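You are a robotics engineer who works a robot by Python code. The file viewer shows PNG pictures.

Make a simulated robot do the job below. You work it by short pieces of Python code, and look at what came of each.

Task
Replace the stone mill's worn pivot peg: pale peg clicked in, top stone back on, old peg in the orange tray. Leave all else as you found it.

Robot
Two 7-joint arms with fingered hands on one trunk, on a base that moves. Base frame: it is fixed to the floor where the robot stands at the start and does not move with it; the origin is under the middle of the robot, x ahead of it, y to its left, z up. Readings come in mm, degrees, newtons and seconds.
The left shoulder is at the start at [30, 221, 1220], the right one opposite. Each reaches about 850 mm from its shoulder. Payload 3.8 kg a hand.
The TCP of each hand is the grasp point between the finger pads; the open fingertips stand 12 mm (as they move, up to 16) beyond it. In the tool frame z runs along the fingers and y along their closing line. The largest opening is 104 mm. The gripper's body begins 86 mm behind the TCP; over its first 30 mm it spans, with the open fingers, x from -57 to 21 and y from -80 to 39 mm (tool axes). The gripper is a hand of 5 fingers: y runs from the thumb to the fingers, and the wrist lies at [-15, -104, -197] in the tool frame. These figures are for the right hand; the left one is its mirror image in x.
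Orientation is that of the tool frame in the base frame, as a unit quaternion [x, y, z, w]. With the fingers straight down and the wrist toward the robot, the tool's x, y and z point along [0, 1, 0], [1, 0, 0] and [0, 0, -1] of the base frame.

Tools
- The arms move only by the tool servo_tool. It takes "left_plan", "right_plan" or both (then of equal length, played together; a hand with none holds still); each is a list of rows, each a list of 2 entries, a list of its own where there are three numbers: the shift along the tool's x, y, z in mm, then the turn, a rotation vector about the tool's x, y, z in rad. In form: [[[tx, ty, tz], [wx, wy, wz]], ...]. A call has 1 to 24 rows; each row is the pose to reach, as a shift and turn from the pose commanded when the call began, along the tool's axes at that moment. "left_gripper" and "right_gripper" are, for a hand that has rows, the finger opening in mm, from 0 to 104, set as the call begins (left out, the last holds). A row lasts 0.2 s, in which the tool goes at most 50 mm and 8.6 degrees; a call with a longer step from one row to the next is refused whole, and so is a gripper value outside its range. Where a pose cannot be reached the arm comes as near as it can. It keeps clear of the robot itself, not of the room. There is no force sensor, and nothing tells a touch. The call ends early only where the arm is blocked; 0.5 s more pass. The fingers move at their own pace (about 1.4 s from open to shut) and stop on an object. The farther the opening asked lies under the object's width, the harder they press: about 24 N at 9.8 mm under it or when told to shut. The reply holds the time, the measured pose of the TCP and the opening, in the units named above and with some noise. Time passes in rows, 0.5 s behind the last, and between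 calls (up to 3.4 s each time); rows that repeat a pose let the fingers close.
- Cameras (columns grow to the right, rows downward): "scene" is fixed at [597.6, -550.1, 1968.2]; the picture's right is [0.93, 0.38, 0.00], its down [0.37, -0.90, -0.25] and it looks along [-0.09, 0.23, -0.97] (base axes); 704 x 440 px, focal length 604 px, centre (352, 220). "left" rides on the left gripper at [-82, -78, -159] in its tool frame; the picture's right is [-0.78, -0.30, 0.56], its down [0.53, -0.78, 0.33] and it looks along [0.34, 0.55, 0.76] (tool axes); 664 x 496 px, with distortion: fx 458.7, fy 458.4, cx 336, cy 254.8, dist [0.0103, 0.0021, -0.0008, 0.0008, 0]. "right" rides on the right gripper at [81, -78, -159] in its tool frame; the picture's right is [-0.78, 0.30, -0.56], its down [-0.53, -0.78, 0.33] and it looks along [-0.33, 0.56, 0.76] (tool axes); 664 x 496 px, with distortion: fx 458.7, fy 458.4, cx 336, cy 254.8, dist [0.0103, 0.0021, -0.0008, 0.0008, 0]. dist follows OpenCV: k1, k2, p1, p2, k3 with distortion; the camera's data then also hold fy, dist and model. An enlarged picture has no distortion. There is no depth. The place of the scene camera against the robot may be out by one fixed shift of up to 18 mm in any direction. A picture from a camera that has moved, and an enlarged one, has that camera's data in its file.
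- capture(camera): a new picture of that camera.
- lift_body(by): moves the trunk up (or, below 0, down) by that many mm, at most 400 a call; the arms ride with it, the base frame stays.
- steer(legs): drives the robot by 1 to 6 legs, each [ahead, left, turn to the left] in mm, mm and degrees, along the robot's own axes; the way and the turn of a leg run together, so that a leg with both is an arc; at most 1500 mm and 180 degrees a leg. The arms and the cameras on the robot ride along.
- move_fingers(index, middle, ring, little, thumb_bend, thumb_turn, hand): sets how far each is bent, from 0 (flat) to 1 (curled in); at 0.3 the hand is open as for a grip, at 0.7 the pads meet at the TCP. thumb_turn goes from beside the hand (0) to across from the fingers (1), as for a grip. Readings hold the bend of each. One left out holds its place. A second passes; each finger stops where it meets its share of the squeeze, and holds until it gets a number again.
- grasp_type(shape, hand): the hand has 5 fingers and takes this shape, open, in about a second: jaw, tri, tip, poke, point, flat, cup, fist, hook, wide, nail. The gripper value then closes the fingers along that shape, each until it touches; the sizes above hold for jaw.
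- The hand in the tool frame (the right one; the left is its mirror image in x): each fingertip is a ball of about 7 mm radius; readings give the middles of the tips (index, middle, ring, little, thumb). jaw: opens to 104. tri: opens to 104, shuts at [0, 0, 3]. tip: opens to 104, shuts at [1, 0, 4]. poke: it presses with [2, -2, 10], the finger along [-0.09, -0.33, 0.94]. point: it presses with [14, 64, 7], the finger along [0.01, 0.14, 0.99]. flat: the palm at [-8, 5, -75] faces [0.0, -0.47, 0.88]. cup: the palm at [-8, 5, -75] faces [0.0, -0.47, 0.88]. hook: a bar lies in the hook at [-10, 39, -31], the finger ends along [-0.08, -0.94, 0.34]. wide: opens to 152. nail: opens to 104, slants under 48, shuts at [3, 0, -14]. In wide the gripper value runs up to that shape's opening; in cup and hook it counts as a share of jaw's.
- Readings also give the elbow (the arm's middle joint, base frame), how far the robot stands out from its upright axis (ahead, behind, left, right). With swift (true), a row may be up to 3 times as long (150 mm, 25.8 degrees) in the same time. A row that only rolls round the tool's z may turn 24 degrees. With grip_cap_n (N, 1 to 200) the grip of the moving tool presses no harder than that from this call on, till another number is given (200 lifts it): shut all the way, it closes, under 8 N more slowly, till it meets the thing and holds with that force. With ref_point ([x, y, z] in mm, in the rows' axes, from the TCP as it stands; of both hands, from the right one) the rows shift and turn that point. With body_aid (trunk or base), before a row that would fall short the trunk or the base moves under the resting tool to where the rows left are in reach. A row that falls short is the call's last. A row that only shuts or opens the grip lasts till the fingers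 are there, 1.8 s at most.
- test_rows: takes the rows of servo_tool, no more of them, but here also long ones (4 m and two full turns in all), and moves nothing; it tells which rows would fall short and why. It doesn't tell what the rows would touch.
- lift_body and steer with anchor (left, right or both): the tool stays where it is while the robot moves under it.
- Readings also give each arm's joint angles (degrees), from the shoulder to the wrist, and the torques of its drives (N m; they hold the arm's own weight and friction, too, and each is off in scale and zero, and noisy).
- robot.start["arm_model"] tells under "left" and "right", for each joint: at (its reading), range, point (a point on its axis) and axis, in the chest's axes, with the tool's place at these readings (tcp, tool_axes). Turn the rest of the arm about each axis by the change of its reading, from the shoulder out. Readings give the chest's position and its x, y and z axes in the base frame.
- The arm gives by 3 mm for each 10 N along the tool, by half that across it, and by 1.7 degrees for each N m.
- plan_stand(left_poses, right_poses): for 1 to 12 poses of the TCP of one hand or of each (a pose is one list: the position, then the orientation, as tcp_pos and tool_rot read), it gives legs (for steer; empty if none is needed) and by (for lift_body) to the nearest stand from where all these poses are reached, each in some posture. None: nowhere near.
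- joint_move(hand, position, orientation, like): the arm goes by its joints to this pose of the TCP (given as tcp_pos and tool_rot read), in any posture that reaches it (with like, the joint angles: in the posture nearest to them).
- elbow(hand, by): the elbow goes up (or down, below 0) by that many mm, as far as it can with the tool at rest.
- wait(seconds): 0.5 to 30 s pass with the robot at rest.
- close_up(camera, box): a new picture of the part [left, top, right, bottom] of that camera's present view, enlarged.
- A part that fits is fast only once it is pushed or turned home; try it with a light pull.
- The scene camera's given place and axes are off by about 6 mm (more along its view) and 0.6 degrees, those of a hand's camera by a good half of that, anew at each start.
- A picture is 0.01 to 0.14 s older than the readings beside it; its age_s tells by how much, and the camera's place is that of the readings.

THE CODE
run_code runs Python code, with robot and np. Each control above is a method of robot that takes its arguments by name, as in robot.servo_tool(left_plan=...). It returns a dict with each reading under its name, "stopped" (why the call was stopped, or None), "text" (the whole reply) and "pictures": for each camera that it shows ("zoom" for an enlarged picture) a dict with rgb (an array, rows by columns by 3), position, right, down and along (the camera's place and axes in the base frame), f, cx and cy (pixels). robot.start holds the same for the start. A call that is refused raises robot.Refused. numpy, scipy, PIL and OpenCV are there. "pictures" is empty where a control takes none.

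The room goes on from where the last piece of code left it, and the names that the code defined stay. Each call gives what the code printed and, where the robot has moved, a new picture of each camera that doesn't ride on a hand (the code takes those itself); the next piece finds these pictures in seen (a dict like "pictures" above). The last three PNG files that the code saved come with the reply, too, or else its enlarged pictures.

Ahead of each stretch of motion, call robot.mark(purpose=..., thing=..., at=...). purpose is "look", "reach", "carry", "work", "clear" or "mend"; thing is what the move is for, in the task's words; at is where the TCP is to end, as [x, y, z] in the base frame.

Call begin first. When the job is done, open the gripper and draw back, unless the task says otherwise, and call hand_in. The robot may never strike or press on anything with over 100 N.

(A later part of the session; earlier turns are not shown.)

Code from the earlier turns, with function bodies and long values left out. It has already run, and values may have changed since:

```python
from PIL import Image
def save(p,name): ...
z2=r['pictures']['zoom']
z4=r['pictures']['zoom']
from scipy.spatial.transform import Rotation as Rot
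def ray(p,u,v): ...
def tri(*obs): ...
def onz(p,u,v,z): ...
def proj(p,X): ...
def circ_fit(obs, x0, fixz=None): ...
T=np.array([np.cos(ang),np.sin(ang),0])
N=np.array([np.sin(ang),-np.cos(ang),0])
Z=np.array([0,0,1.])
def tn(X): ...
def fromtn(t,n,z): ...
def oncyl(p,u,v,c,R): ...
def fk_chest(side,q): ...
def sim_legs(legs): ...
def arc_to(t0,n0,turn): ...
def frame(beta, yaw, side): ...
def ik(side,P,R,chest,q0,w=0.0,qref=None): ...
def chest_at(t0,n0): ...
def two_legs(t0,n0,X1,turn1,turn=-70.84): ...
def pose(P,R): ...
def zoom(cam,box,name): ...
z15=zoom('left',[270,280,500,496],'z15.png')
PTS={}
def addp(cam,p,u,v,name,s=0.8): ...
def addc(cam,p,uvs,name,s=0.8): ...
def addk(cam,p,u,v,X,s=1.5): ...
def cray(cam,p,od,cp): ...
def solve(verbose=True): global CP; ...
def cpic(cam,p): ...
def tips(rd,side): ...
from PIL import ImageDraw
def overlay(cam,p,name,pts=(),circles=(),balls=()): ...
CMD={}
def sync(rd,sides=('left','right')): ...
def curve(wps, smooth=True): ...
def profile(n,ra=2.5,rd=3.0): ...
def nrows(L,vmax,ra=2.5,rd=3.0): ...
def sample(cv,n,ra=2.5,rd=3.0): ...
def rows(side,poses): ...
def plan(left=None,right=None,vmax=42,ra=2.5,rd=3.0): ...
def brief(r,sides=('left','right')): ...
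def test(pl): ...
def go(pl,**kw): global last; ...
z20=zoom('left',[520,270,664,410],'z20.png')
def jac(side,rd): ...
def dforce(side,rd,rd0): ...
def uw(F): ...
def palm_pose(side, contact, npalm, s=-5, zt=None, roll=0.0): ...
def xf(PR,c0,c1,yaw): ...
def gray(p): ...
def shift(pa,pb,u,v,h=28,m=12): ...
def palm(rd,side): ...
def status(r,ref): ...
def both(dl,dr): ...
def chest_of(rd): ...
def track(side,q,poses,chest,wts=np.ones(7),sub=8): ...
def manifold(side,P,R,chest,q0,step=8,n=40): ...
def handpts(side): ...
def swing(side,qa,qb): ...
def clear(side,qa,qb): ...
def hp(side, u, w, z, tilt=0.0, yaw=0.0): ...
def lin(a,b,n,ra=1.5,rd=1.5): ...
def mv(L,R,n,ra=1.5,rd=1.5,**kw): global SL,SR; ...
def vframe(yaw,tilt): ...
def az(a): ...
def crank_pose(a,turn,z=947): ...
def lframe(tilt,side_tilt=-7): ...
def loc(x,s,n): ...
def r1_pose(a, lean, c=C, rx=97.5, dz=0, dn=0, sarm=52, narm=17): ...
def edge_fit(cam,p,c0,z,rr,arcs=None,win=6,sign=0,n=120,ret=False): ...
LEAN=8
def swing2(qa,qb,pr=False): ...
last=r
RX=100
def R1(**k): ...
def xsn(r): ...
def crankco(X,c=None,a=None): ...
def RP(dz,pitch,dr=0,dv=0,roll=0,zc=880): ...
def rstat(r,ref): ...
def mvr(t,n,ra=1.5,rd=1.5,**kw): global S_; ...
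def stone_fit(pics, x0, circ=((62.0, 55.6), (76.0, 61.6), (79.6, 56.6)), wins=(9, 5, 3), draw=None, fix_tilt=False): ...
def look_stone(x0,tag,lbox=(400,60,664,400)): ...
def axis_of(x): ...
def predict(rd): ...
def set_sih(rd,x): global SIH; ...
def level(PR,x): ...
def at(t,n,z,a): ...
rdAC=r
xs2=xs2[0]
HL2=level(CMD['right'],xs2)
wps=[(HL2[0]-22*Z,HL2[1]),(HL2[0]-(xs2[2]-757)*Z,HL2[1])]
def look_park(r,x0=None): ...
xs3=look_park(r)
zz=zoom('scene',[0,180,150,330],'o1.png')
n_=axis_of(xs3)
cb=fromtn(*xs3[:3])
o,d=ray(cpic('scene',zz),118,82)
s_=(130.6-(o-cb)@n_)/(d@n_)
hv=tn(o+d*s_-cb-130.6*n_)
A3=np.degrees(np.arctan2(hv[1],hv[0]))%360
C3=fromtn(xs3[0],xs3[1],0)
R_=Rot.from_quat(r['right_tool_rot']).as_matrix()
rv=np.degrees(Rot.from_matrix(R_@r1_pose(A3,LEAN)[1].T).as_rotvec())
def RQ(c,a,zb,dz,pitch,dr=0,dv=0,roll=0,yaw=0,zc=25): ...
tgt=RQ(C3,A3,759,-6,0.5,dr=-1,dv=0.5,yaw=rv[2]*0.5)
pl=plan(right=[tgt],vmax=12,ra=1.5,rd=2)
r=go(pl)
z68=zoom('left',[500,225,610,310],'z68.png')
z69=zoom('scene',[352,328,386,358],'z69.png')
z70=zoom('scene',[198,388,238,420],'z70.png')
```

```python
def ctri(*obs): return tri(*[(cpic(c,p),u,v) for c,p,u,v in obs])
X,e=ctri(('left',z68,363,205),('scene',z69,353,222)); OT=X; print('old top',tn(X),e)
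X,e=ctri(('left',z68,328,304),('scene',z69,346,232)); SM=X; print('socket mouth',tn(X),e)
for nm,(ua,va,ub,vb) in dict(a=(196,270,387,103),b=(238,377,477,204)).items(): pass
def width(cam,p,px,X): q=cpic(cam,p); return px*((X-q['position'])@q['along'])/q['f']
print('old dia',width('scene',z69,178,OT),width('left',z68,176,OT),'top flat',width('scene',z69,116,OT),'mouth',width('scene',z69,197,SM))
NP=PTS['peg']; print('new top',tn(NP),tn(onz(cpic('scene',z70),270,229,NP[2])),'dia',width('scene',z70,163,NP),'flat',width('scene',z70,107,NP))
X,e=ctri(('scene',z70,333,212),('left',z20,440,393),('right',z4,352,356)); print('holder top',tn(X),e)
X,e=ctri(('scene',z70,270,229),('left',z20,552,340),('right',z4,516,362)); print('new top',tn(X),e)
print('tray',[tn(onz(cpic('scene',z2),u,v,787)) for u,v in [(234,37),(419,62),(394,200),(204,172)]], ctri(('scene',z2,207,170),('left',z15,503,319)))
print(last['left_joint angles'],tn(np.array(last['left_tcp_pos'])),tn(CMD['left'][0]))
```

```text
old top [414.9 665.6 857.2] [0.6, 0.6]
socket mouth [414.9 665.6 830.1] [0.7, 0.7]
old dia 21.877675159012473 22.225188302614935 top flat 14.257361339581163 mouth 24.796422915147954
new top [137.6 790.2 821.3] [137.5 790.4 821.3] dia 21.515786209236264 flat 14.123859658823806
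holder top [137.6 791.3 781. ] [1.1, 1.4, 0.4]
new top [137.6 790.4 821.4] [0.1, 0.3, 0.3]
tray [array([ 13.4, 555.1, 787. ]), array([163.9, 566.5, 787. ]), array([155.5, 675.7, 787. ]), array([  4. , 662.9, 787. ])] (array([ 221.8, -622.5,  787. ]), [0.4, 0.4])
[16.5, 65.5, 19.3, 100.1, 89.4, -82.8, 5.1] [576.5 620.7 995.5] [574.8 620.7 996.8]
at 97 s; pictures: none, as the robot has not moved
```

```python
sync(last,('left',))
RV=frame(0,-10,'left'); PO=np.r_[OT[:2],846.5]
robot.mark(purpose='reach',thing='worn peg',at=[float(v) for v in PO])
r=robot.grasp_type(shape='tri',hand='left'); print(r['left_fingertips'])
pl=plan(left=[(PO+75*Z+25*T,RV),(PO+28*Z,RV)],vmax=38,ra=2,rd=3); test(pl)
r=go(pl,left_gripper=44); rdAF=r; print(r['left_fingertips']); brief(r,('right',))
z71=zoom('left',[270,250,490,480],'z71.png'); overlay('left',z71,'z71.png',circles=[(OT[:2],857.2,7.1),(OT[:2],830.1,12.4)],balls=tips(r,'left'))
```

```text
[[-8.3, 58.1, 2.4], [8.7, 59.3, 4.3], [25.6, -7.3, -55.0], [35.9, -8.7, -58.2], [-0.4, -59.0, 2.3]]
9 rows: every row is in reach
left fingertips at the last pose, as now bent (base frame): [[609.0, -553.0, 873.0], [626.0, -550.0, 872.0], [632.0, -483.0, 929.0], [643.0, -480.0, 935.0], [599.0, -434.0, 874.0]]
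t 101.1 stopped None chest [184.4, -143.3, 1139.0]
left tn [413.5 665.6 876.9] err [-1.4  0.   2.4] rot err [ 0.1  0.  -0.2] gap 43.1 q [32.6, 57.3, -23.5, 119.0, 50.5, -72.9, 23.7] tau [10.94, 4.78, 8.15, 3.31, -0.32, 0.66, -0.05]
TEXT ["left joints allow a turn about the tool's z of: [190.0, -140.0]"]
[[-8.5, 29.0, 4.3], [8.8, 28.6, 4.0], [24.8, -7.0, -56.4], [35.7, -8.5, -62.2], [0.1, -29.4, 2.8]]
t 101.1 stopped None chest [184.4, -143.3, 1139.0]
right tn [-152.9  474.   814.2] err [3.  2.5 8.2] rot err [-1.7  1.2 -3.6] gap 82.6 q [95.1, 112.3, -115.2, 124.2, -71.0, 62.3, -100.3] tau [4.74, 1.16, 9.04, 1.39, 0.68, -0.83, -0.54]
at 101 s; pictures: scene, z71.png
```

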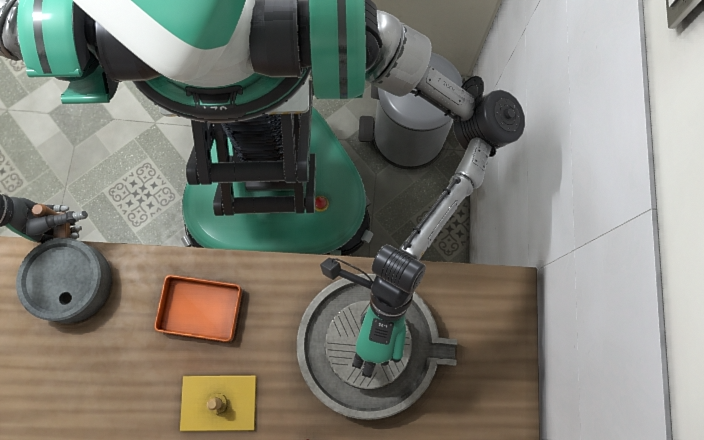

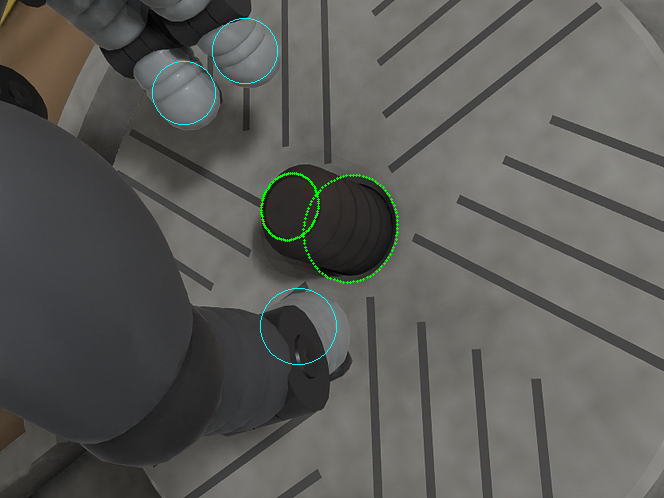

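```python
CMD['left']=(CMD['left'][0]+fromtn(-1.4,0,1.9),CMD['left'][1])
PO=np.r_[OT[:2],846.0]+1.0*RV[:,1]
r=go(plan(left=[(PO,RV)],vmax=12,ra=1,rd=2.5),left_gripper=36); rdAG=r
r=go({'left':[(PO,RV)]},left_gripper=0); rdAH=r; print(r['left_fingertips'],dforce('left',r,rdAG))
z72=zoom('left',[270,250,490,480],'z72.png')
robot.mark(purpose='work',thing='worn peg',at=[float(v) for v in PO+50*Z])
r=go({'left':[(PO+z*Z,RV) for z in (2,5,9,13,16)]}); rdAI=r; print(r['left_fingertips'],dforce('left',r,rdAG))
z73=zoom('left',[270,250,490,480],'z73.png')
```

```text
t 102.8 stopped None chest [184.4, -143.3, 1139.0]
left tn [415.2 667.4 844.5] err [ 0.5  0.8 -1.5] rot err [ 0.1  0.  -0.2] gap 36.4 q [29.7, 56.6, -24.8, 117.0, 47.8, -68.7, 23.0] tau [10.43, 5.65, 7.75, 4.0, -0.31, 0.65, -0.03]
TEXT ["left joints allow a turn about the tool's z of: [190.0, -70.0]"]
t 104.6 stopped None chest [184.4, -143.3, 1139.0]
left tn [415.2 667.4 844.2] err [ 0.5  0.8 -1.8] rot err [ 0.1  0.  -0.2] gap 13.9 q [29.6, 56.6, -24.9, 117.0, 47.8, -68.7, 23.0] tau [10.45, 5.34, 8.02, 3.87, -0.29, 0.78, -0.07]
TEXT ["left joints allow a turn about the tool's z of: [190.0, -70.0]"]
[[-9.0, 11.0, 4.3], [8.6, 11.8, 3.1], [24.5, -7.6, -57.6], [36.4, -7.3, -64.8], [0.1, -16.5, 1.8]] (array([ 0.2,  1.2, -0.1]), [0.14, -0.1, -0.14])
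t 106.3 stopped None chest [184.3, -143.3, 1139.0]
left tn [416.9 667.3 860.5] err [ 2.2  0.7 -1.5] rot err [-0.1 -0.1  0.2] gap 11.5 q [31.0, 57.3, -24.0, 117.8, 49.7, -70.3, 22.6] tau [10.41, 4.95, 7.82, 3.5, -0.34, 0.64, -0.04]
TEXT ["left joints allow a turn about the tool's z of: [190.0, -70.0]"]
[[-9.0, 11.0, 4.3], [8.3, 12.1, 3.2], [25.2, -4.1, -65.0], [37.6, -4.8, -71.5], [-0.4, -14.9, 3.0]] (array([-1. ,  4.1, -0.4]), [0.75, 0.2, -0.03])
at 106 s; pictures: scene, z72.png, z73.png
```

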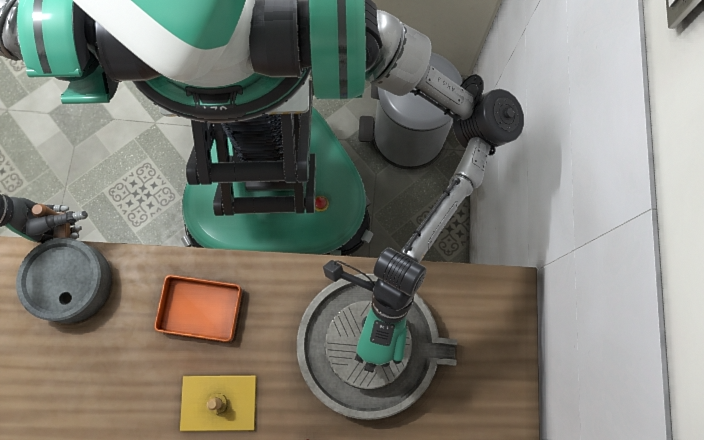

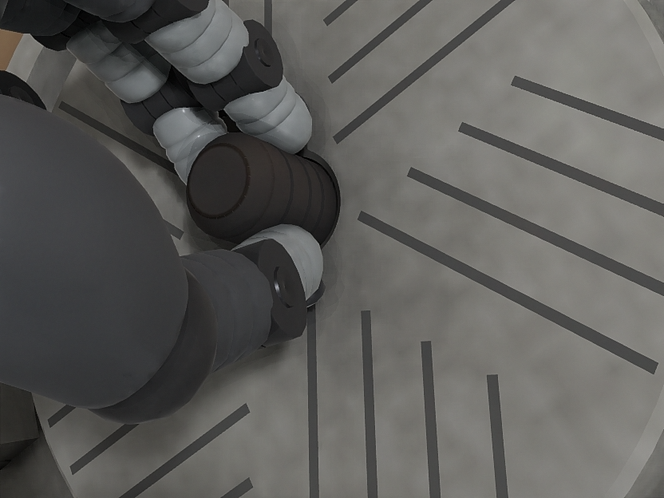

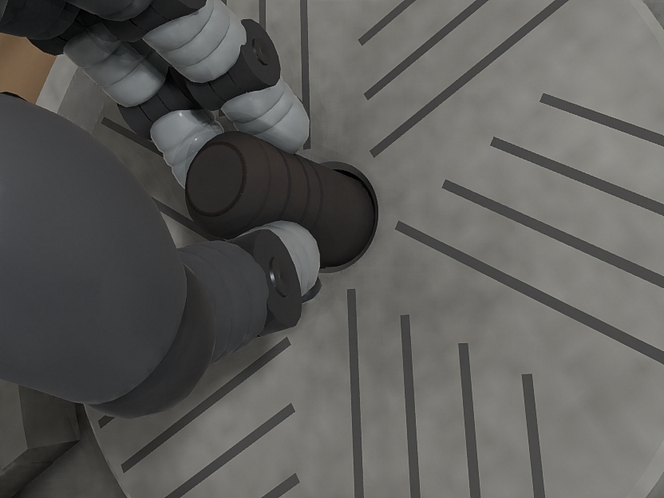

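```python
TR=fromtn(84,615,0)
robot.mark(purpose='carry',thing='worn peg',at=[float(v) for v in TR+806*Z])
wps=[(PO+42*Z,RV),(PO+62*Z-35*T,RV),(fromtn(220,630,900),frame(0,-14,'left')),(TR+835*Z,frame(0,-18,'left'))]
pl=plan(left=wps,vmax=40,ra=3,rd=3); test(pl); print([np.round(tn(p[0])).tolist() for p in pl['left']])
r=go(pl); rdAJ=r; print(r['left_fingertips'])
z74=zoom('left',[270,250,490,480],'z74.png')
z75=zoom('scene',[352,328,386,358],'z75.png')
l23=robot.capture(camera='left')['pictures']['left']; save(l23,'l23.png')
```

```text
13 rows: every row is in reach
left fingertips at the last pose, as now bent (base frame): [[271.0, -564.0, 830.0], [289.0, -565.0, 831.0], [305.0, -548.0, 900.0], [317.0, -547.0, 905.0], [280.0, -538.0, 831.0]]
[[415.0, 667.0, 868.0], [415.0, 667.0, 888.0], [390.0, 667.0, 906.0], [352.0, 662.0, 908.0], [315.0, 653.0, 906.0], [277.0, 643.0, 904.0], [240.0, 634.0, 902.0], [202.0, 627.0, 897.0], [166.0, 622.0, 885.0], [132.0, 618.0, 867.0], [105.0, 616.0, 850.0], [89.0, 615.0, 839.0], [84.0, 615.0, 835.0]]
t 109.7 stopped None chest [184.3, -143.3, 1139.0]
left tn [ 84.6 613.9 833.8] err [ 0.6 -1.1 -1.2] rot err [-0.2 -0.1  0.3] gap 10.7 q [48.2, 14.6, -63.0, 114.0, 16.4, -89.9, 47.5] tau [11.7, -3.82, 6.12, 5.11, -0.58, 0.5, -0.01]
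TEXT ["left joints allow a turn about the tool's z of: [220.0, -40.0]"]
[[-9.0, 11.0, 4.3], [9.7, 12.4, 3.8], [25.2, -4.1, -65.0], [37.6, -4.8, -71.5], [1.2, -15.8, 2.7]]
at 110 s; pictures: scene, z74.png, z75.png, l23.png
```

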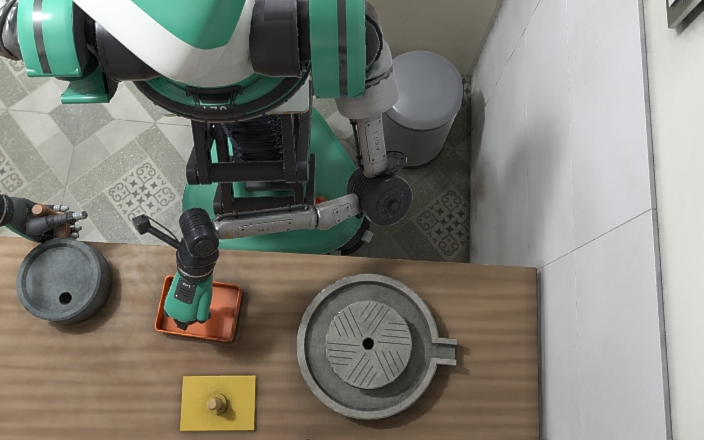

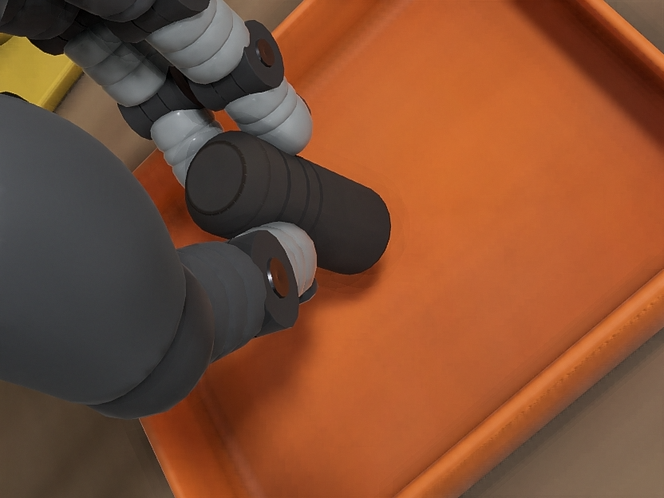

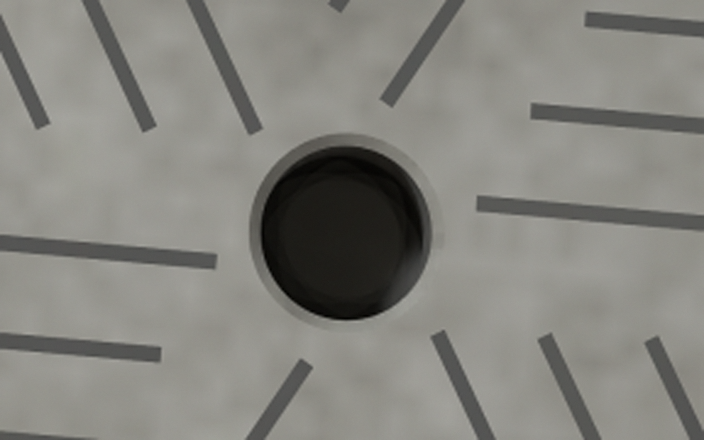

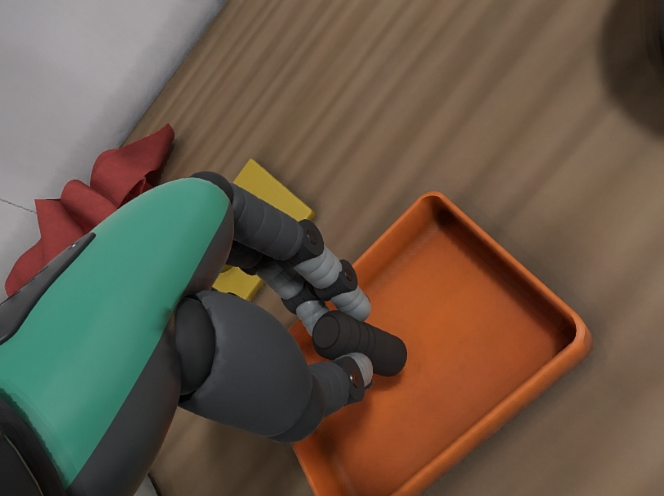

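```python
def in_tool(rd,p,u,v,zt,side='left'):
    R=Rot.from_quat(rd[side+'_tool_rot']).as_matrix(); o,d=ray(cpic(side,p),u,v); o=R.T@(o-rd[side+'_tcp_pos']); d=R.T@d; return o+d*(zt-o[2])/d[2]
print('top',in_tool(rdAH,z72,217,177,-12.8),in_tool(rdAJ,z74,217,177,-12.8),'mouth',in_tool(rdAH,z72,287,203,14.3))
for zt in (30,34,38,42,46): print(zt,in_tool(rdAJ,z74,349,232,zt))
q=cpic('left',l23); print('floor corner',ctri(('left',l23,437,232),('scene',z2,222,168)))
```

```text
top [ -0.2  -1.  -12.8] [ -1.6  -0.7 -12.8] mouth [ 0.7 -0.4 14.3]
30 [-5.  -6.4 30. ]
34 [-3.3 -4.8 34. ]
38 [-1.7 -3.3 38. ]
42 [ 0.  -1.7 42. ]
46 [ 1.7 -0.1 46. ]
floor corner (array([ 230.1, -615.2,  769.3]), [4.4, 4.4])
at 110 s; pictures: none, as the robot has not moved
```

```python
RT=frame(0,-18,'left')
r=go(plan(left=[(TR+805*Z,RT)],vmax=11,ra=1,rd=3)); print(dforce('left',r,rdAJ))
PN=np.r_[NP[:2],813.0]+0.8*RT[:,1]
robot.mark(purpose='reach',thing='pale peg',at=[float(v) for v in PN])
hold=[CMD['left']]*2
pl=plan(left=[(TR+838*Z,RT),(TR+868*Z+45*N+12*T,RT),(PN+55*Z-20*N,RT),(PN+30*Z,RT)],vmax=36,ra=2.5,rd=2.5); pl['left']=hold+pl['left']; test(pl)
r=go(pl,left_gripper=44); rdAK=r
z76=zoom('left',[270,250,490,480],'z76.png'); overlay('left',z76,'z76.png',circles=[(NP[:2],821.4,7.1),(NP[:2],781,11)],balls=tips(r,'left'))
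z77=zoom('scene',[140,260,290,360],'z77.png')
```

```text
t 111.4 stopped None chest [184.0, -142.9, 1139.0]
left tn [ 84.3 613.  806.7] err [ 0.3 -2.   1.7] rot err [-0.5 -0.2  0.3] gap 10.5 q [46.1, 15.8, -64.7, 112.1, 14.2, -85.6, 48.1] tau [9.59, -2.77, 5.11, 3.39, -0.52, -0.01, -0.13]
TEXT ["left joints allow a turn about the tool's z of: [210.0, -50.0]"]
(array([-0.6,  0.4, -5. ]), [-0.12, 0.3, 0.14])
12 rows: every row is in reach
left fingertips at the last pose, as now bent (base frame): [[379.0, -713.0, 838.0], [398.0, -714.0, 839.0], [413.0, -697.0, 908.0], [425.0, -696.0, 913.0], [389.0, -687.0, 840.0]]
t 115.6 stopped None chest [184.3, -143.4, 1139.0]
left tn [139.2 790.9 842.9] err [ 1.9 -0.  -0.1] rot err [-0.1 -0.1  0.1] gap 43.9 q [61.5, 9.5, -52.7, 78.8, 29.5, -72.6, 27.1] tau [16.19, -2.94, 6.67, 5.58, -0.42, 0.63, 0.01]
TEXT ["left joints allow a turn about the tool's z of: [80.0, -90.0]"]
at 116 s; pictures: scene, z76.png, z77.png
```

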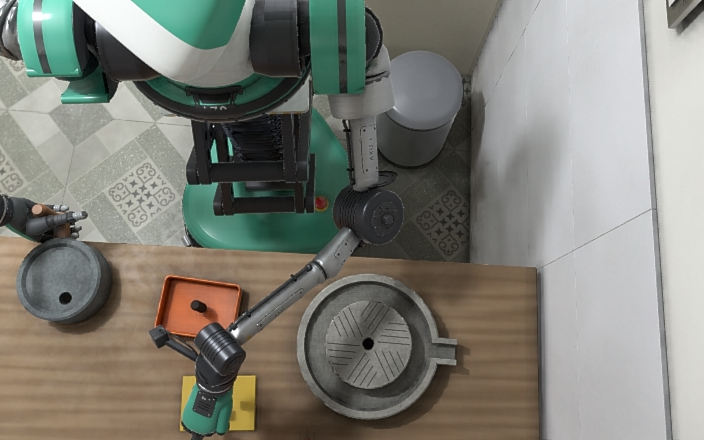

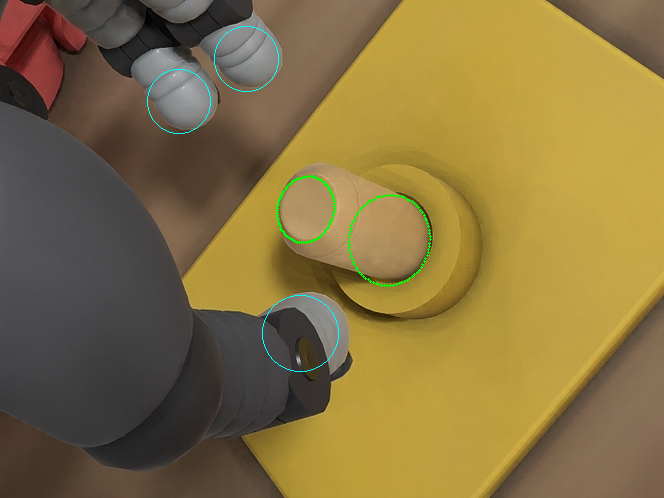

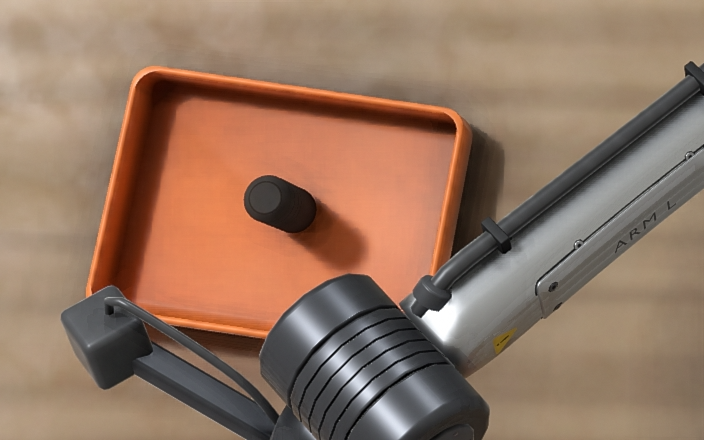

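```python
PN=PN-1.2*T
r=go(plan(left=[(PN,RT)],vmax=12,ra=1,rd=2.5),left_gripper=36); rdAL=r
r=go({'left':[(PN,RT)]},left_gripper=0); rdAM=r; print(r['left_fingertips'])
z78=zoom('left',[270,250,490,480],'z78.png')
PS=np.r_[SM[:2],0]+0.8*RV[:,1]-0.6*T-0.4*N
robot.mark(purpose='carry',thing='pale peg',at=[float(v) for v in PS+848*Z])
wps=[(PN+24*Z,RT),(PN+70*Z+25*T-10*N,RT),(fromtn(290,725,905),frame(0,-13,'left')),(PS+903*Z-15*T+6*N,RV),(PS+890*Z,RV)]
pl=plan(left=wps,vmax=36,ra=4,rd=3.5); test(pl); print([np.round(tn(p[0])).tolist() for p in pl['left']])
r=go(pl); rdAN=r; print(r['left_fingertips'])
z79=zoom('left',[300,280,450,430],'z79.png')
```

```text
t 117.3 stopped None chest [184.3, -143.4, 1139.0]
left tn [136.3 790.  812.4] err [ 0.1 -0.9 -0.6] rot err [-0.1 -0.1  0.1] gap 36.4 q [59.3, 9.1, -54.1, 76.8, 27.8, -69.0, 27.5] tau [16.45, -2.83, 6.21, 5.16, -0.35, 0.61, -0.06]
TEXT ["left joints allow a turn about the tool's z of: [70.0, -80.0]"]
t 119.1 stopped None chest [184.2, -143.4, 1139.0]
left tn [136.3 790.1 812.6] err [ 0.2 -0.8 -0.4] rot err [-0.1 -0.1  0.1] gap 14.4 q [59.3, 9.1, -54.1, 76.8, 27.8, -69.0, 27.5] tau [16.23, -3.65, 6.61, 5.26, -0.4, 0.55, 0.0]
TEXT ["left joints allow a turn about the tool's z of: [70.0, -80.0]"]
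[[-9.2, 9.3, 2.7], [9.6, 14.6, 2.3], [25.2, -6.8, -55.0], [35.8, -7.8, -62.1], [-0.6, -18.4, 3.2]]
14 rows: every row is in reach
left fingertips at the last pose, as now bent (base frame): [[602.0, -504.0, 885.0], [620.0, -506.0, 886.0], [633.0, -483.0, 944.0], [643.0, -480.0, 951.0], [606.0, -476.0, 886.0]]
[[136.0, 791.0, 817.0], [136.0, 791.0, 831.0], [139.0, 790.0, 852.0], [155.0, 783.0, 878.0], [185.0, 771.0, 892.0], [217.0, 757.0, 899.0], [249.0, 743.0, 903.0], [281.0, 729.0, 905.0], [313.0, 714.0, 905.0], [345.0, 698.0, 905.0], [377.0, 682.0, 904.0], [400.0, 672.0, 903.0], [411.0, 667.0, 894.0], [414.0, 666.0, 890.0]]
t 122.6 stopped None chest [184.3, -143.3, 1139.0]
left tn [412.5 666.  890.8] err [-1.6  0.   0.8] rot err [ 0.1 -0.1  0.2] gap 11.0 q [34.9, 58.1, -23.8, 119.2, 52.5, -74.1, 23.6] tau [11.26, 4.89, 7.9, 2.92, -0.39, 0.58, -0.04]
TEXT ["left joints allow a turn about the tool's z of: [190.0, -140.0]"]
[[-8.0, 5.8, 2.4], [11.4, 14.4, 4.5], [25.5, -4.3, -65.2], [37.0, -5.2, -70.0], [-1.1, -12.4, 2.4]]
at 123 s; pictures: scene, z78.png, z79.png
```

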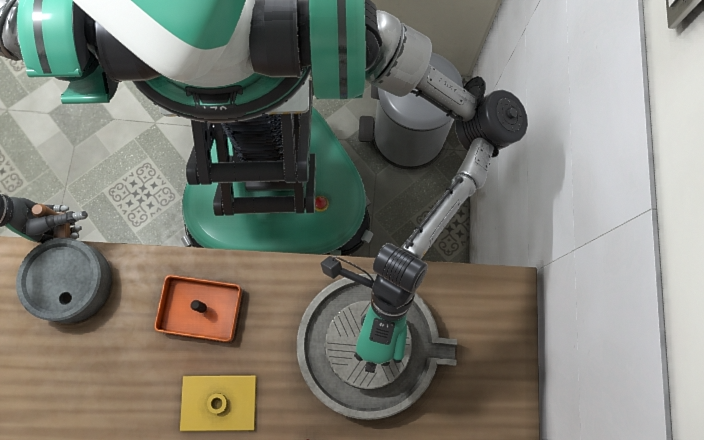

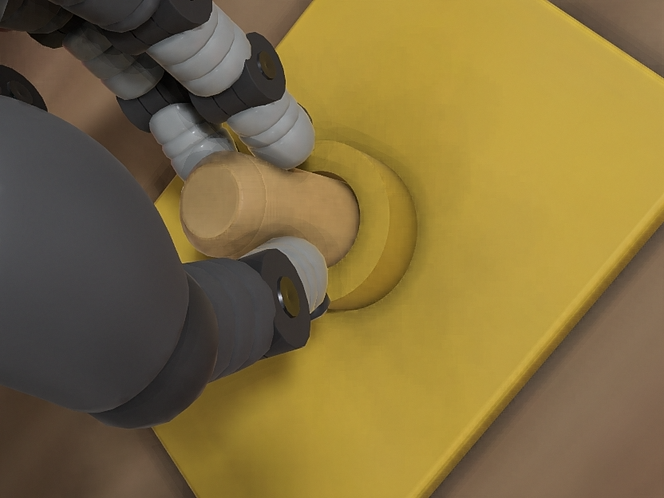

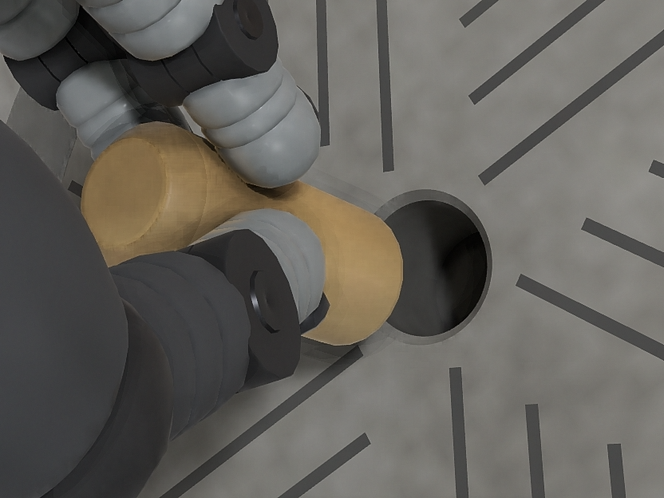

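```python
print('top at pick',in_tool(rdAM,z78,210,200,-8.8),'holder',in_tool(rdAM,z78,308,219,31.6))
top=in_tool(rdAN,z79,123,199,-8.8); print('top now',top)
for zt in (41,44,47,50):
    b=in_tool(rdAN,z79,340,277,zt); print(zt,b,'len',np.linalg.norm(b-top).round(1),'tilt',np.degrees(np.arctan2(b[:2]-top[:2],b[2]-top[2])))
print('socket',in_tool(rdAN,z79,426,267,890.8-830.1),tn(onz(cpic('left',z79),426,267,830.1)))
Rl=Rot.from_quat(rdAN['left_tool_rot']).as_matrix(); Pl=np.array(rdAN['left_tcp_pos'])
def draw_cyl(p,name,a,b,rr=10.9,extra=()):
    im=Image.fromarray(p['rgb']); d=ImageDraw.Draw(im); q=cpic('left',p); n=(b-a)/np.linalg.norm(b-a); e1=np.cross(n,[1,0,0]); e1/=np.linalg.norm(e1); e2=np.cross(n,e1)
    for c,r_,col in [(a,7.1,'red'),(a+4.5*n,rr,'red'),(b,rr,'lime')]:
        for t_ in np.linspace(0,6.283,60):
            u,v=proj(q,c+r_*(e1*np.cos(t_)+e2*np.sin(t_))); d.ellipse([u-1,v-1,u+1,v+1],fill=col)
    for t_ in np.linspace(0,6.283,60):
        u,v=proj(q,SM+12.4*(T*np.cos(t_)+N*np.sin(t_))); d.ellipse([u-1,v-1,u+1,v+1],fill='cyan')
    im.save(name)
draw_cyl(z79,'o1.png',Pl+Rl@top,Pl+Rl@in_tool(rdAN,z79,340,277,46))
```

```text
top at pick [ 2.2 -2.9 -8.8] holder [ 2.6  1.2 31.6]
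top now [10.2  1.5 -8.8]
41 [ 7.6 -2.3 41. ] len 50.0 tilt [-2.9 -4.3]
44 [ 9.  -1.1 44. ] len 52.9 tilt [-1.3 -2.8]
47 [10.3  0.  47. ] len 55.8 tilt [ 0.1 -1.4]
50 [11.7  1.2 50. ] len 58.8 tilt [ 1.4 -0.2]
socket [ 1.6 -0.2 60.7] [414.1 666.  830.1]
at 123 s; pictures: o1.png
```

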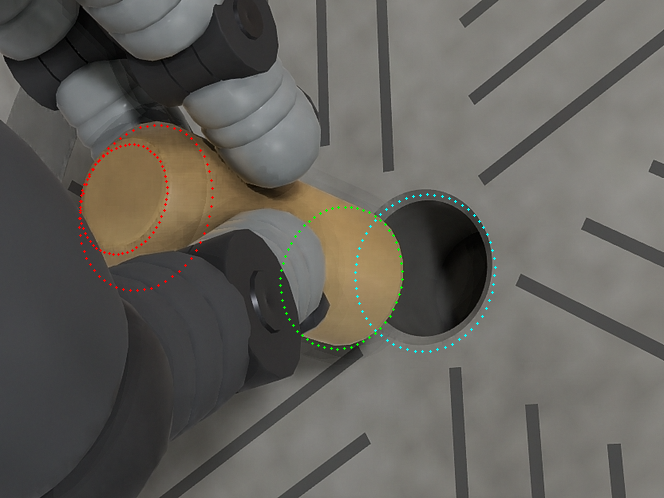

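```python
import inspect
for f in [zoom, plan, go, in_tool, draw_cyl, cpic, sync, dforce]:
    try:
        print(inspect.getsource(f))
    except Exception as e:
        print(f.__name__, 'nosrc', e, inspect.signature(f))
print(CMD)
z=zoom('left',[300,280,450,430],'z1')
```

```text
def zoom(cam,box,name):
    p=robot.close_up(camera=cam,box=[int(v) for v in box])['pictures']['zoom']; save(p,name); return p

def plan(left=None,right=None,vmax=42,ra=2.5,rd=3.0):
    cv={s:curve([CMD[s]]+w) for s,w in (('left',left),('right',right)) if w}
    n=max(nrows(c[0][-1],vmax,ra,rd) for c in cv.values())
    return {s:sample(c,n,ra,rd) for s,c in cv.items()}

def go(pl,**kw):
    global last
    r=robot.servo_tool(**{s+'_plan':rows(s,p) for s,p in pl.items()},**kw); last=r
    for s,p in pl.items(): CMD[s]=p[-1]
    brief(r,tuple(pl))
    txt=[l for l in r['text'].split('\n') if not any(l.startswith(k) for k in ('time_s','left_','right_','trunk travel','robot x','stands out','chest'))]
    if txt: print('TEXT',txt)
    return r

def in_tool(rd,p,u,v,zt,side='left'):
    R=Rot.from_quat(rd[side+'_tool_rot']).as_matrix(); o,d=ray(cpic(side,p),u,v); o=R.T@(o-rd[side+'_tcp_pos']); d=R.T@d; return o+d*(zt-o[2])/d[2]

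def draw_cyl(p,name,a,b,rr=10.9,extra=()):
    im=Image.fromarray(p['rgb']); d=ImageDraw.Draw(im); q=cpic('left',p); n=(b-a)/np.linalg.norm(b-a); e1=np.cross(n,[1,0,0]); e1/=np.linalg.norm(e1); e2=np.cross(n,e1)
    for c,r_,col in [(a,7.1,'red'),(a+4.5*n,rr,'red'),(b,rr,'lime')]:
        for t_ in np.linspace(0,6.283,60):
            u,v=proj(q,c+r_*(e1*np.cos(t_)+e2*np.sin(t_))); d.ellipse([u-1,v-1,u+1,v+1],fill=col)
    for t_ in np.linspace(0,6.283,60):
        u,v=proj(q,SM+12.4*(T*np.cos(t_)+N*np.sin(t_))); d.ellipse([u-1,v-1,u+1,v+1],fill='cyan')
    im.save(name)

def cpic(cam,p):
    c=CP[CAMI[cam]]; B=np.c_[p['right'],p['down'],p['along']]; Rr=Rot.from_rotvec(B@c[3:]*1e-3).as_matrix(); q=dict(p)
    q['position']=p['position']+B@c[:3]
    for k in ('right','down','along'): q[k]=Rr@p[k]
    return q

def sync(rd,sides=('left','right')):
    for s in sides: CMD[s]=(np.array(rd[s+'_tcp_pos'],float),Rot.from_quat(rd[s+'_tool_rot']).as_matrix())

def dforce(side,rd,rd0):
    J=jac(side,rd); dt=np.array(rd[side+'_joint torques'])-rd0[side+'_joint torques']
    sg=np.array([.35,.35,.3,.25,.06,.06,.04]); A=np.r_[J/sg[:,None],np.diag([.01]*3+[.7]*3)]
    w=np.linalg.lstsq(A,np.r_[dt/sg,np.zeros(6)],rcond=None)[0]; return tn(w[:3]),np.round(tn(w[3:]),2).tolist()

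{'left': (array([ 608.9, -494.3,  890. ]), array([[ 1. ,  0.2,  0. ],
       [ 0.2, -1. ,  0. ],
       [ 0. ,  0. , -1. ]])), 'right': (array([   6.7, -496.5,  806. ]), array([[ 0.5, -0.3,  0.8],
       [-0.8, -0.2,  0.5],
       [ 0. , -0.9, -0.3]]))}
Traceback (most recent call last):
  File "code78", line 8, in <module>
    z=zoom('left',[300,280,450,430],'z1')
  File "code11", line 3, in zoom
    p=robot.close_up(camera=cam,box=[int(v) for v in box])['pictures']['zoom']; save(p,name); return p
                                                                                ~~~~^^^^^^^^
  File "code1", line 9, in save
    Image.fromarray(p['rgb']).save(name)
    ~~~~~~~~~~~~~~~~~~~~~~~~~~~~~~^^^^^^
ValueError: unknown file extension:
at 123 s; pictures: 261_zoom.png
```

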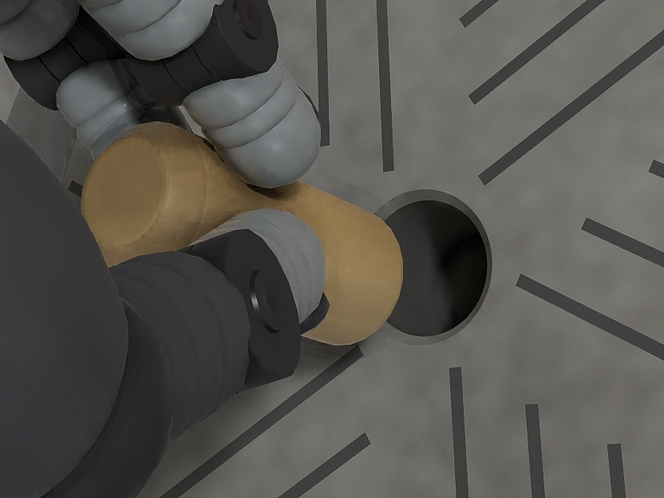

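```python
z=zoom('left',[300,280,450,430],'z1.png')
rd=rdAN
P=np.array(rd['left_tcp_pos']);R=Rot.from_quat(rd['left_tool_rot']).as_matrix()
print(P,np.round(R,3).tolist(), np.round(CMD['left'][0],2).tolist(), np.round(CMD['left'][1],3).tolist())
print(z['position'], SM, tn(SM), PS)
draw_cyl(z,'z2.png',P+R@[10.2,1.5,-8.8],P+R@[10,0,46.5])
```

```text
[ 607.4 -494.8  890.8] [[0.988, 0.154, -0.002], [0.154, -0.988, 0.002], [-0.002, -0.002, -1.0]] [608.95, -494.26, 890.0] [[0.988, 0.157, 0.0], [0.157, -0.988, 0.0], [0.0, 0.0, -1.0]]
[ 516.3 -429.  1049.3] [ 609.5 -493.7  830.1] [414.9 665.6 830.1] [ 608.9 -494.3    0. ]
at 123 s; pictures: z1.png, z2.png
```

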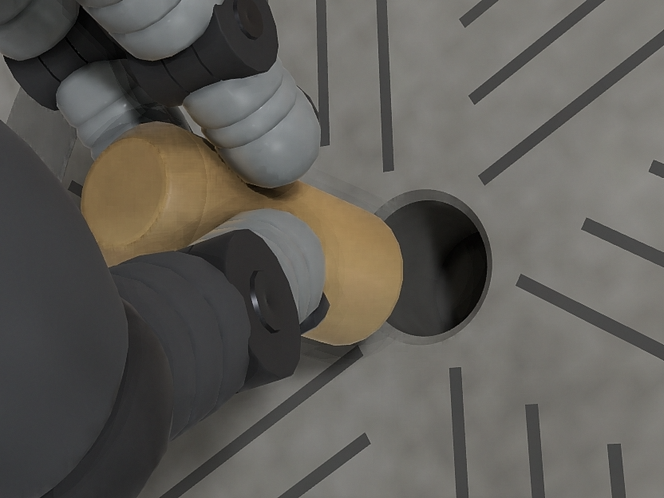

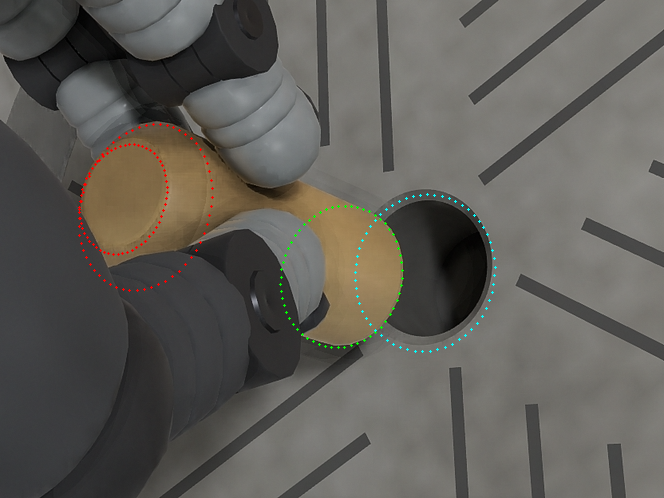

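```python
np.set_printoptions(precision=1,suppress=True)
P1=PS+880.0*Z-8.5*RV[:,0]
robot.mark(purpose='carry',thing='pale peg',at=[float(v) for v in P1-32*Z])
pl={'left':[(p,RV) for p in [CMD['left'][0]-3*RV[:,0]-1.0*Z, CMD['left'][0]-7*RV[:,0]-4.5*Z, P1+1.5*Z,P1]]}
rdAO=go(pl)
z=zoom('left',[300,280,450,430],'z1.png')
rd=rdAO;P=np.array(rd['left_tcp_pos']);R=Rot.from_quat(rd['left_tool_rot']).as_matrix()
draw_cyl(z,'z2.png',P+R@[10.2,1.5,-8.8],P+R@[10,0,46.5])
print(tn(P+R@[10,0,46.5]))
```

```text
t 124.2 stopped None chest [184.3, -143.3, 1139.0]
left tn [406.8 663.4 880.5] err [ 1.  -1.1  0.5] rot err [ 0.1 -0.1  0.2] gap 7.5 q [34.1, 57.3, -24.9, 119.7, 50.5, -73.5, 24.7] tau [11.11, 5.06, 7.8, 3.1, -0.46, 0.69, -0.05]
TEXT ["left joints allow a turn about the tool's z of: [190.0, -140.0]"]
[416.5 665.1 834. ]
at 124 s; pictures: scene, z1.png, z2.png
```

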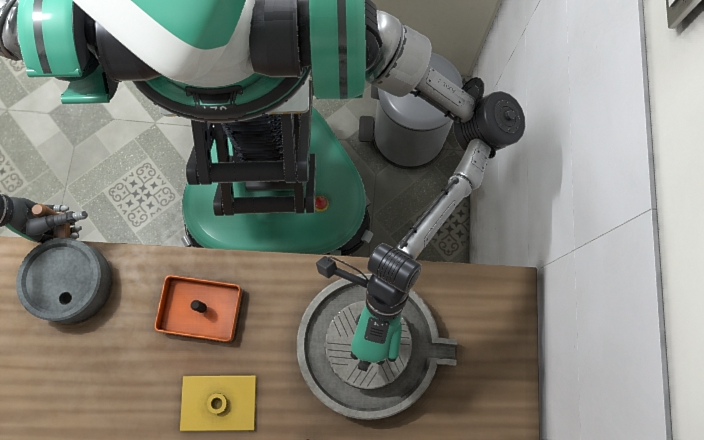

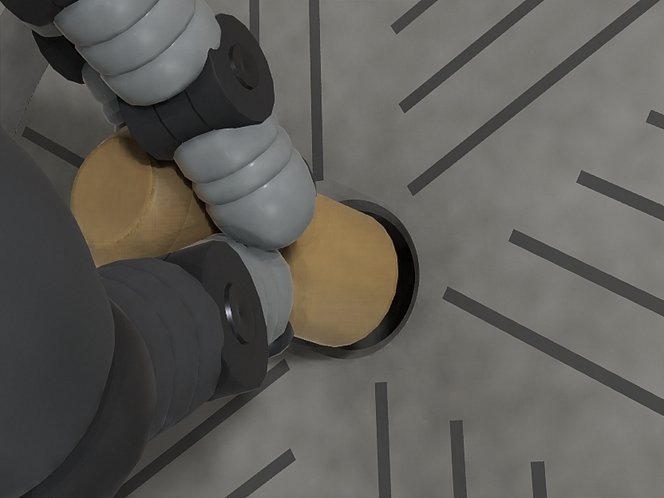

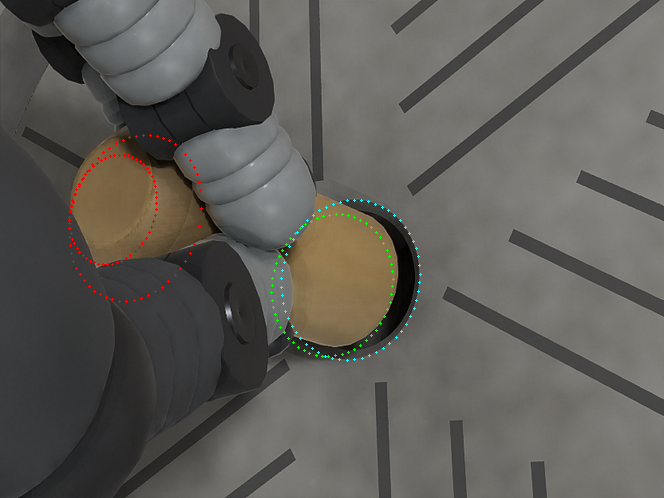

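```python
z=zoom('left',[300,280,450,430],'z1.png')
print(tips(rdAO,'left') if False else [k for k in rdAO.keys() if 'left' in k])
for k in rdAO.keys():
    if 'left' in k and ('tip' in k or 'bend' in k or 'finger' in k): print(k, rdAO[k], rdAN[k])
rd=rdAO
print('top',in_tool(rd,z,112,194,-8.8))
print('socket',in_tool(rd,z,346,275,rd['left_tcp_pos'][2]-830.1))
print('foot',in_tool(rd,z,337,276,46.5))
```

```text
['left_tcp_pos', 'left_tool_rot', 'left_finger_gap', 'left_shape', 'left_bend', 'left_fingertips', 'left_joint angles', 'left_joint torques', 'left_elbow', "left joints allow a turn about the tool's z of", 'trunk travel left (down, up)']
left_finger_gap 7.5 11.0
left_bend [0.74, 0.63, 1.0, 1.0, 0.65, 1.0] [0.71, 0.64, 1.0, 1.0, 0.64, 1.0]
left_fingertips [[-5.9, -2.7, -0.8], [6.6, 15.6, 5.5], [25.5, -4.3, -65.2], [37.0, -5.2, -70.0], [3.6, -11.9, 2.6]] [[-8.0, 5.8, 2.4], [11.4, 14.4, 4.5], [25.5, -4.3, -65.2], [37.0, -5.2, -70.0], [-1.1, -12.4, 2.4]]
top [ 9.6  3.5 -8.8]
socket [ 8.8  1.7 50.4]
foot [ 8.5  0.7 46.5]
at 124 s; pictures: z1.png
```

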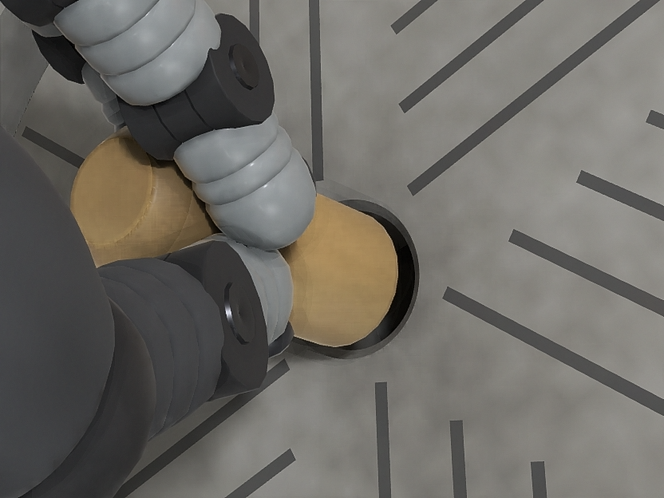

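```python
P2=P1+0.3*RV[:,0]+0.9*RV[:,1]
pts=[P2-1.5*Z,P2-4.5*Z,P2-8*Z,P2-12*Z-0.3*RV[:,1],P2-16*Z-0.6*RV[:,1],P2-18*Z-0.8*RV[:,1]]
rdAP=go({'left':[(p,RV) for p in pts]})
z=zoom('left',[300,280,450,430],'z1.png')
rd=rdAP;P=np.array(rd['left_tcp_pos']);R=Rot.from_quat(rd['left_tool_rot']).as_matrix()
draw_cyl(z,'z2.png',P+R@[9.6,3.5,-8.8],P+R@[8.5,0.7,46.5])
print(rd['left_fingertips'],dforce('left',rdAP,rdAO))
```

```text
t 126.1 stopped None chest [184.4, -143.4, 1139.0]
left tn [406.6 663.6 860.6] err [ 0.5 -1.1 -1.4] rot err [0.1 0.  0.2] gap 6.8 q [32.0, 57.2, -25.6, 118.9, 48.7, -70.8, 24.5] tau [9.98, 5.23, 7.5, 4.09, 0.03, 0.41, 0.01]
TEXT ["left joints allow a turn about the tool's z of: [190.0, -140.0]"]
[[-6.1, -5.5, -1.3], [9.5, 15.1, 3.5], [25.5, -4.3, -65.2], [37.0, -5.2, -70.0], [2.0, -12.1, 2.2]] (array([ 0.8, -7.2,  0.2]), [-0.89, -0.37, 0.0])
at 126 s; pictures: scene, z1.png, z2.png
```

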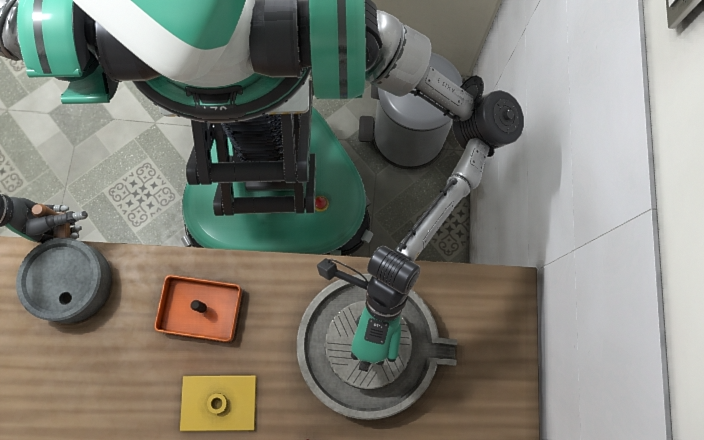

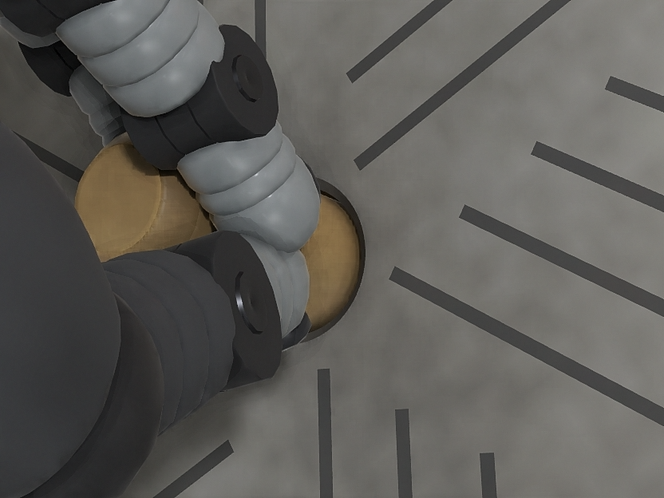

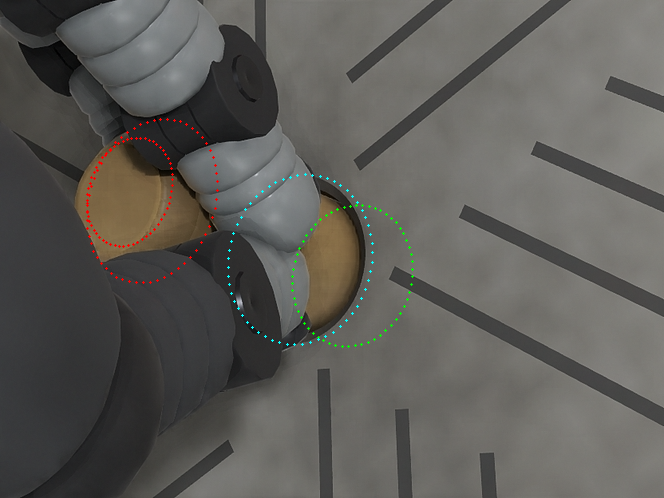

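```python
P3=CMD['left'][0].copy()
robot.mark(purpose='work',thing='pale peg',at=[float(P3[0]),float(P3[1]),844.0])
pts=[P3-k*Z for k in (3,7,11,14,16.5,18)]
rdAQ=go({'left':[(p,RV) for p in pts]})
z=zoom('left',[300,280,450,430],'z1.png')
rd=rdAQ;P=np.array(rd['left_tcp_pos']);R=Rot.from_quat(rd['left_tool_rot']).as_matrix()
b=SM.copy(); a=SM.copy(); a[2]=857.2
draw_cyl(z,'z2.png',a,b)
print(rd['left_fingertips'],dforce('left',rdAQ,rdAP))
```

```text
t 128.1 stopped None chest [184.3, -143.2, 1139.0]
left tn [407.6 664.4 845.7] err [ 1.5 -0.3  1.7] rot err [0.  0.  0.2] gap 6.9 q [30.5, 56.7, -26.5, 118.0, 47.0, -68.8, 24.5] tau [8.35, 4.6, 6.08, 3.66, 0.29, 0.27, -0.01]
TEXT ["left joints allow a turn about the tool's z of: [190.0, -70.0]"]
[[-6.1, -5.5, -1.3], [10.4, 14.1, 2.5], [25.5, -4.3, -65.2], [37.0, -5.2, -70.0], [-0.2, -13.0, 2.6]] (array([-1. ,  0.5, -3.7]), [-0.01, -0.03, -0.05])
at 128 s; pictures: scene, z1.png, z2.png
```

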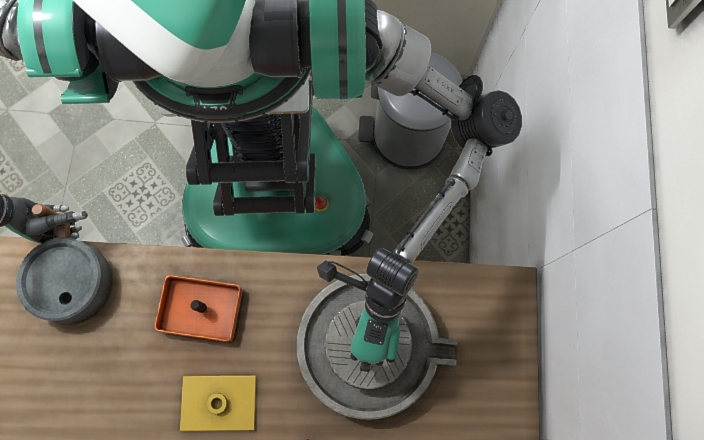

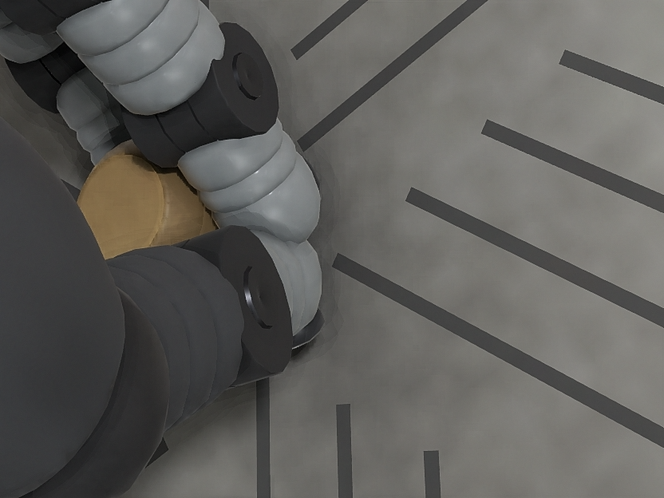

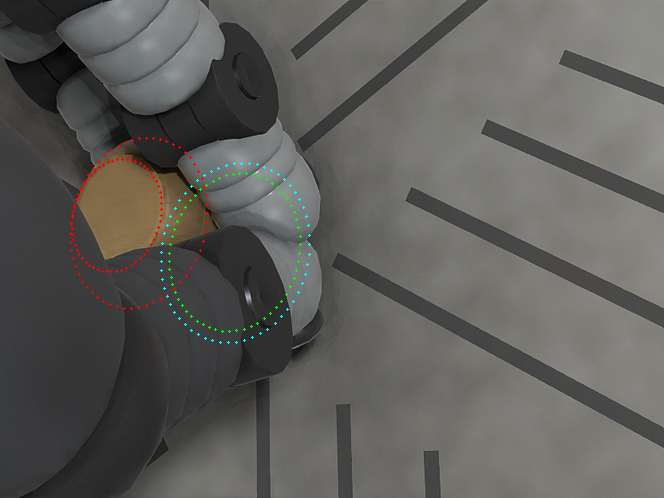

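```python
P4=CMD['left'][0].copy()
pts=[P4-k*Z for k in (1.5,3,4.5,4.5)]
rdAR=go({'left':[(p,RV) for p in pts]})
z=zoom('left',[300,280,450,430],'z1.png')
rd=rdAR;P=np.array(rd['left_tcp_pos']);R=Rot.from_quat(rd['left_tool_rot']).as_matrix()
draw_cyl(z,'z2.png',a,b)
print(rd['left_fingertips'],dforce('left',rdAR,rdAP))
```

```text
t 129.6 stopped None chest [183.4, -141.6, 1138.2]
left tn [406.1 664.8 845.2] err [0.  0.1 5.7] rot err [-0.4  0.2  0.2] gap 7.5 q [30.3, 56.7, -26.5, 117.9, 46.7, -68.4, 24.5] tau [5.83, 4.38, 4.03, 1.59, 0.24, -0.48, -0.06]
TEXT ["left joints allow a turn about the tool's z of: [190.0, -70.0]"]
[[-6.1, -5.5, -1.3], [11.2, 12.2, 3.5], [25.5, -4.3, -65.2], [37.0, -5.2, -70.0], [0.5, -12.5, 2.3]] (array([-1.3,  4.4, -9.9]), [0.73, 0.22, 0.01])
at 130 s; pictures: scene, z1.png, z2.png
```

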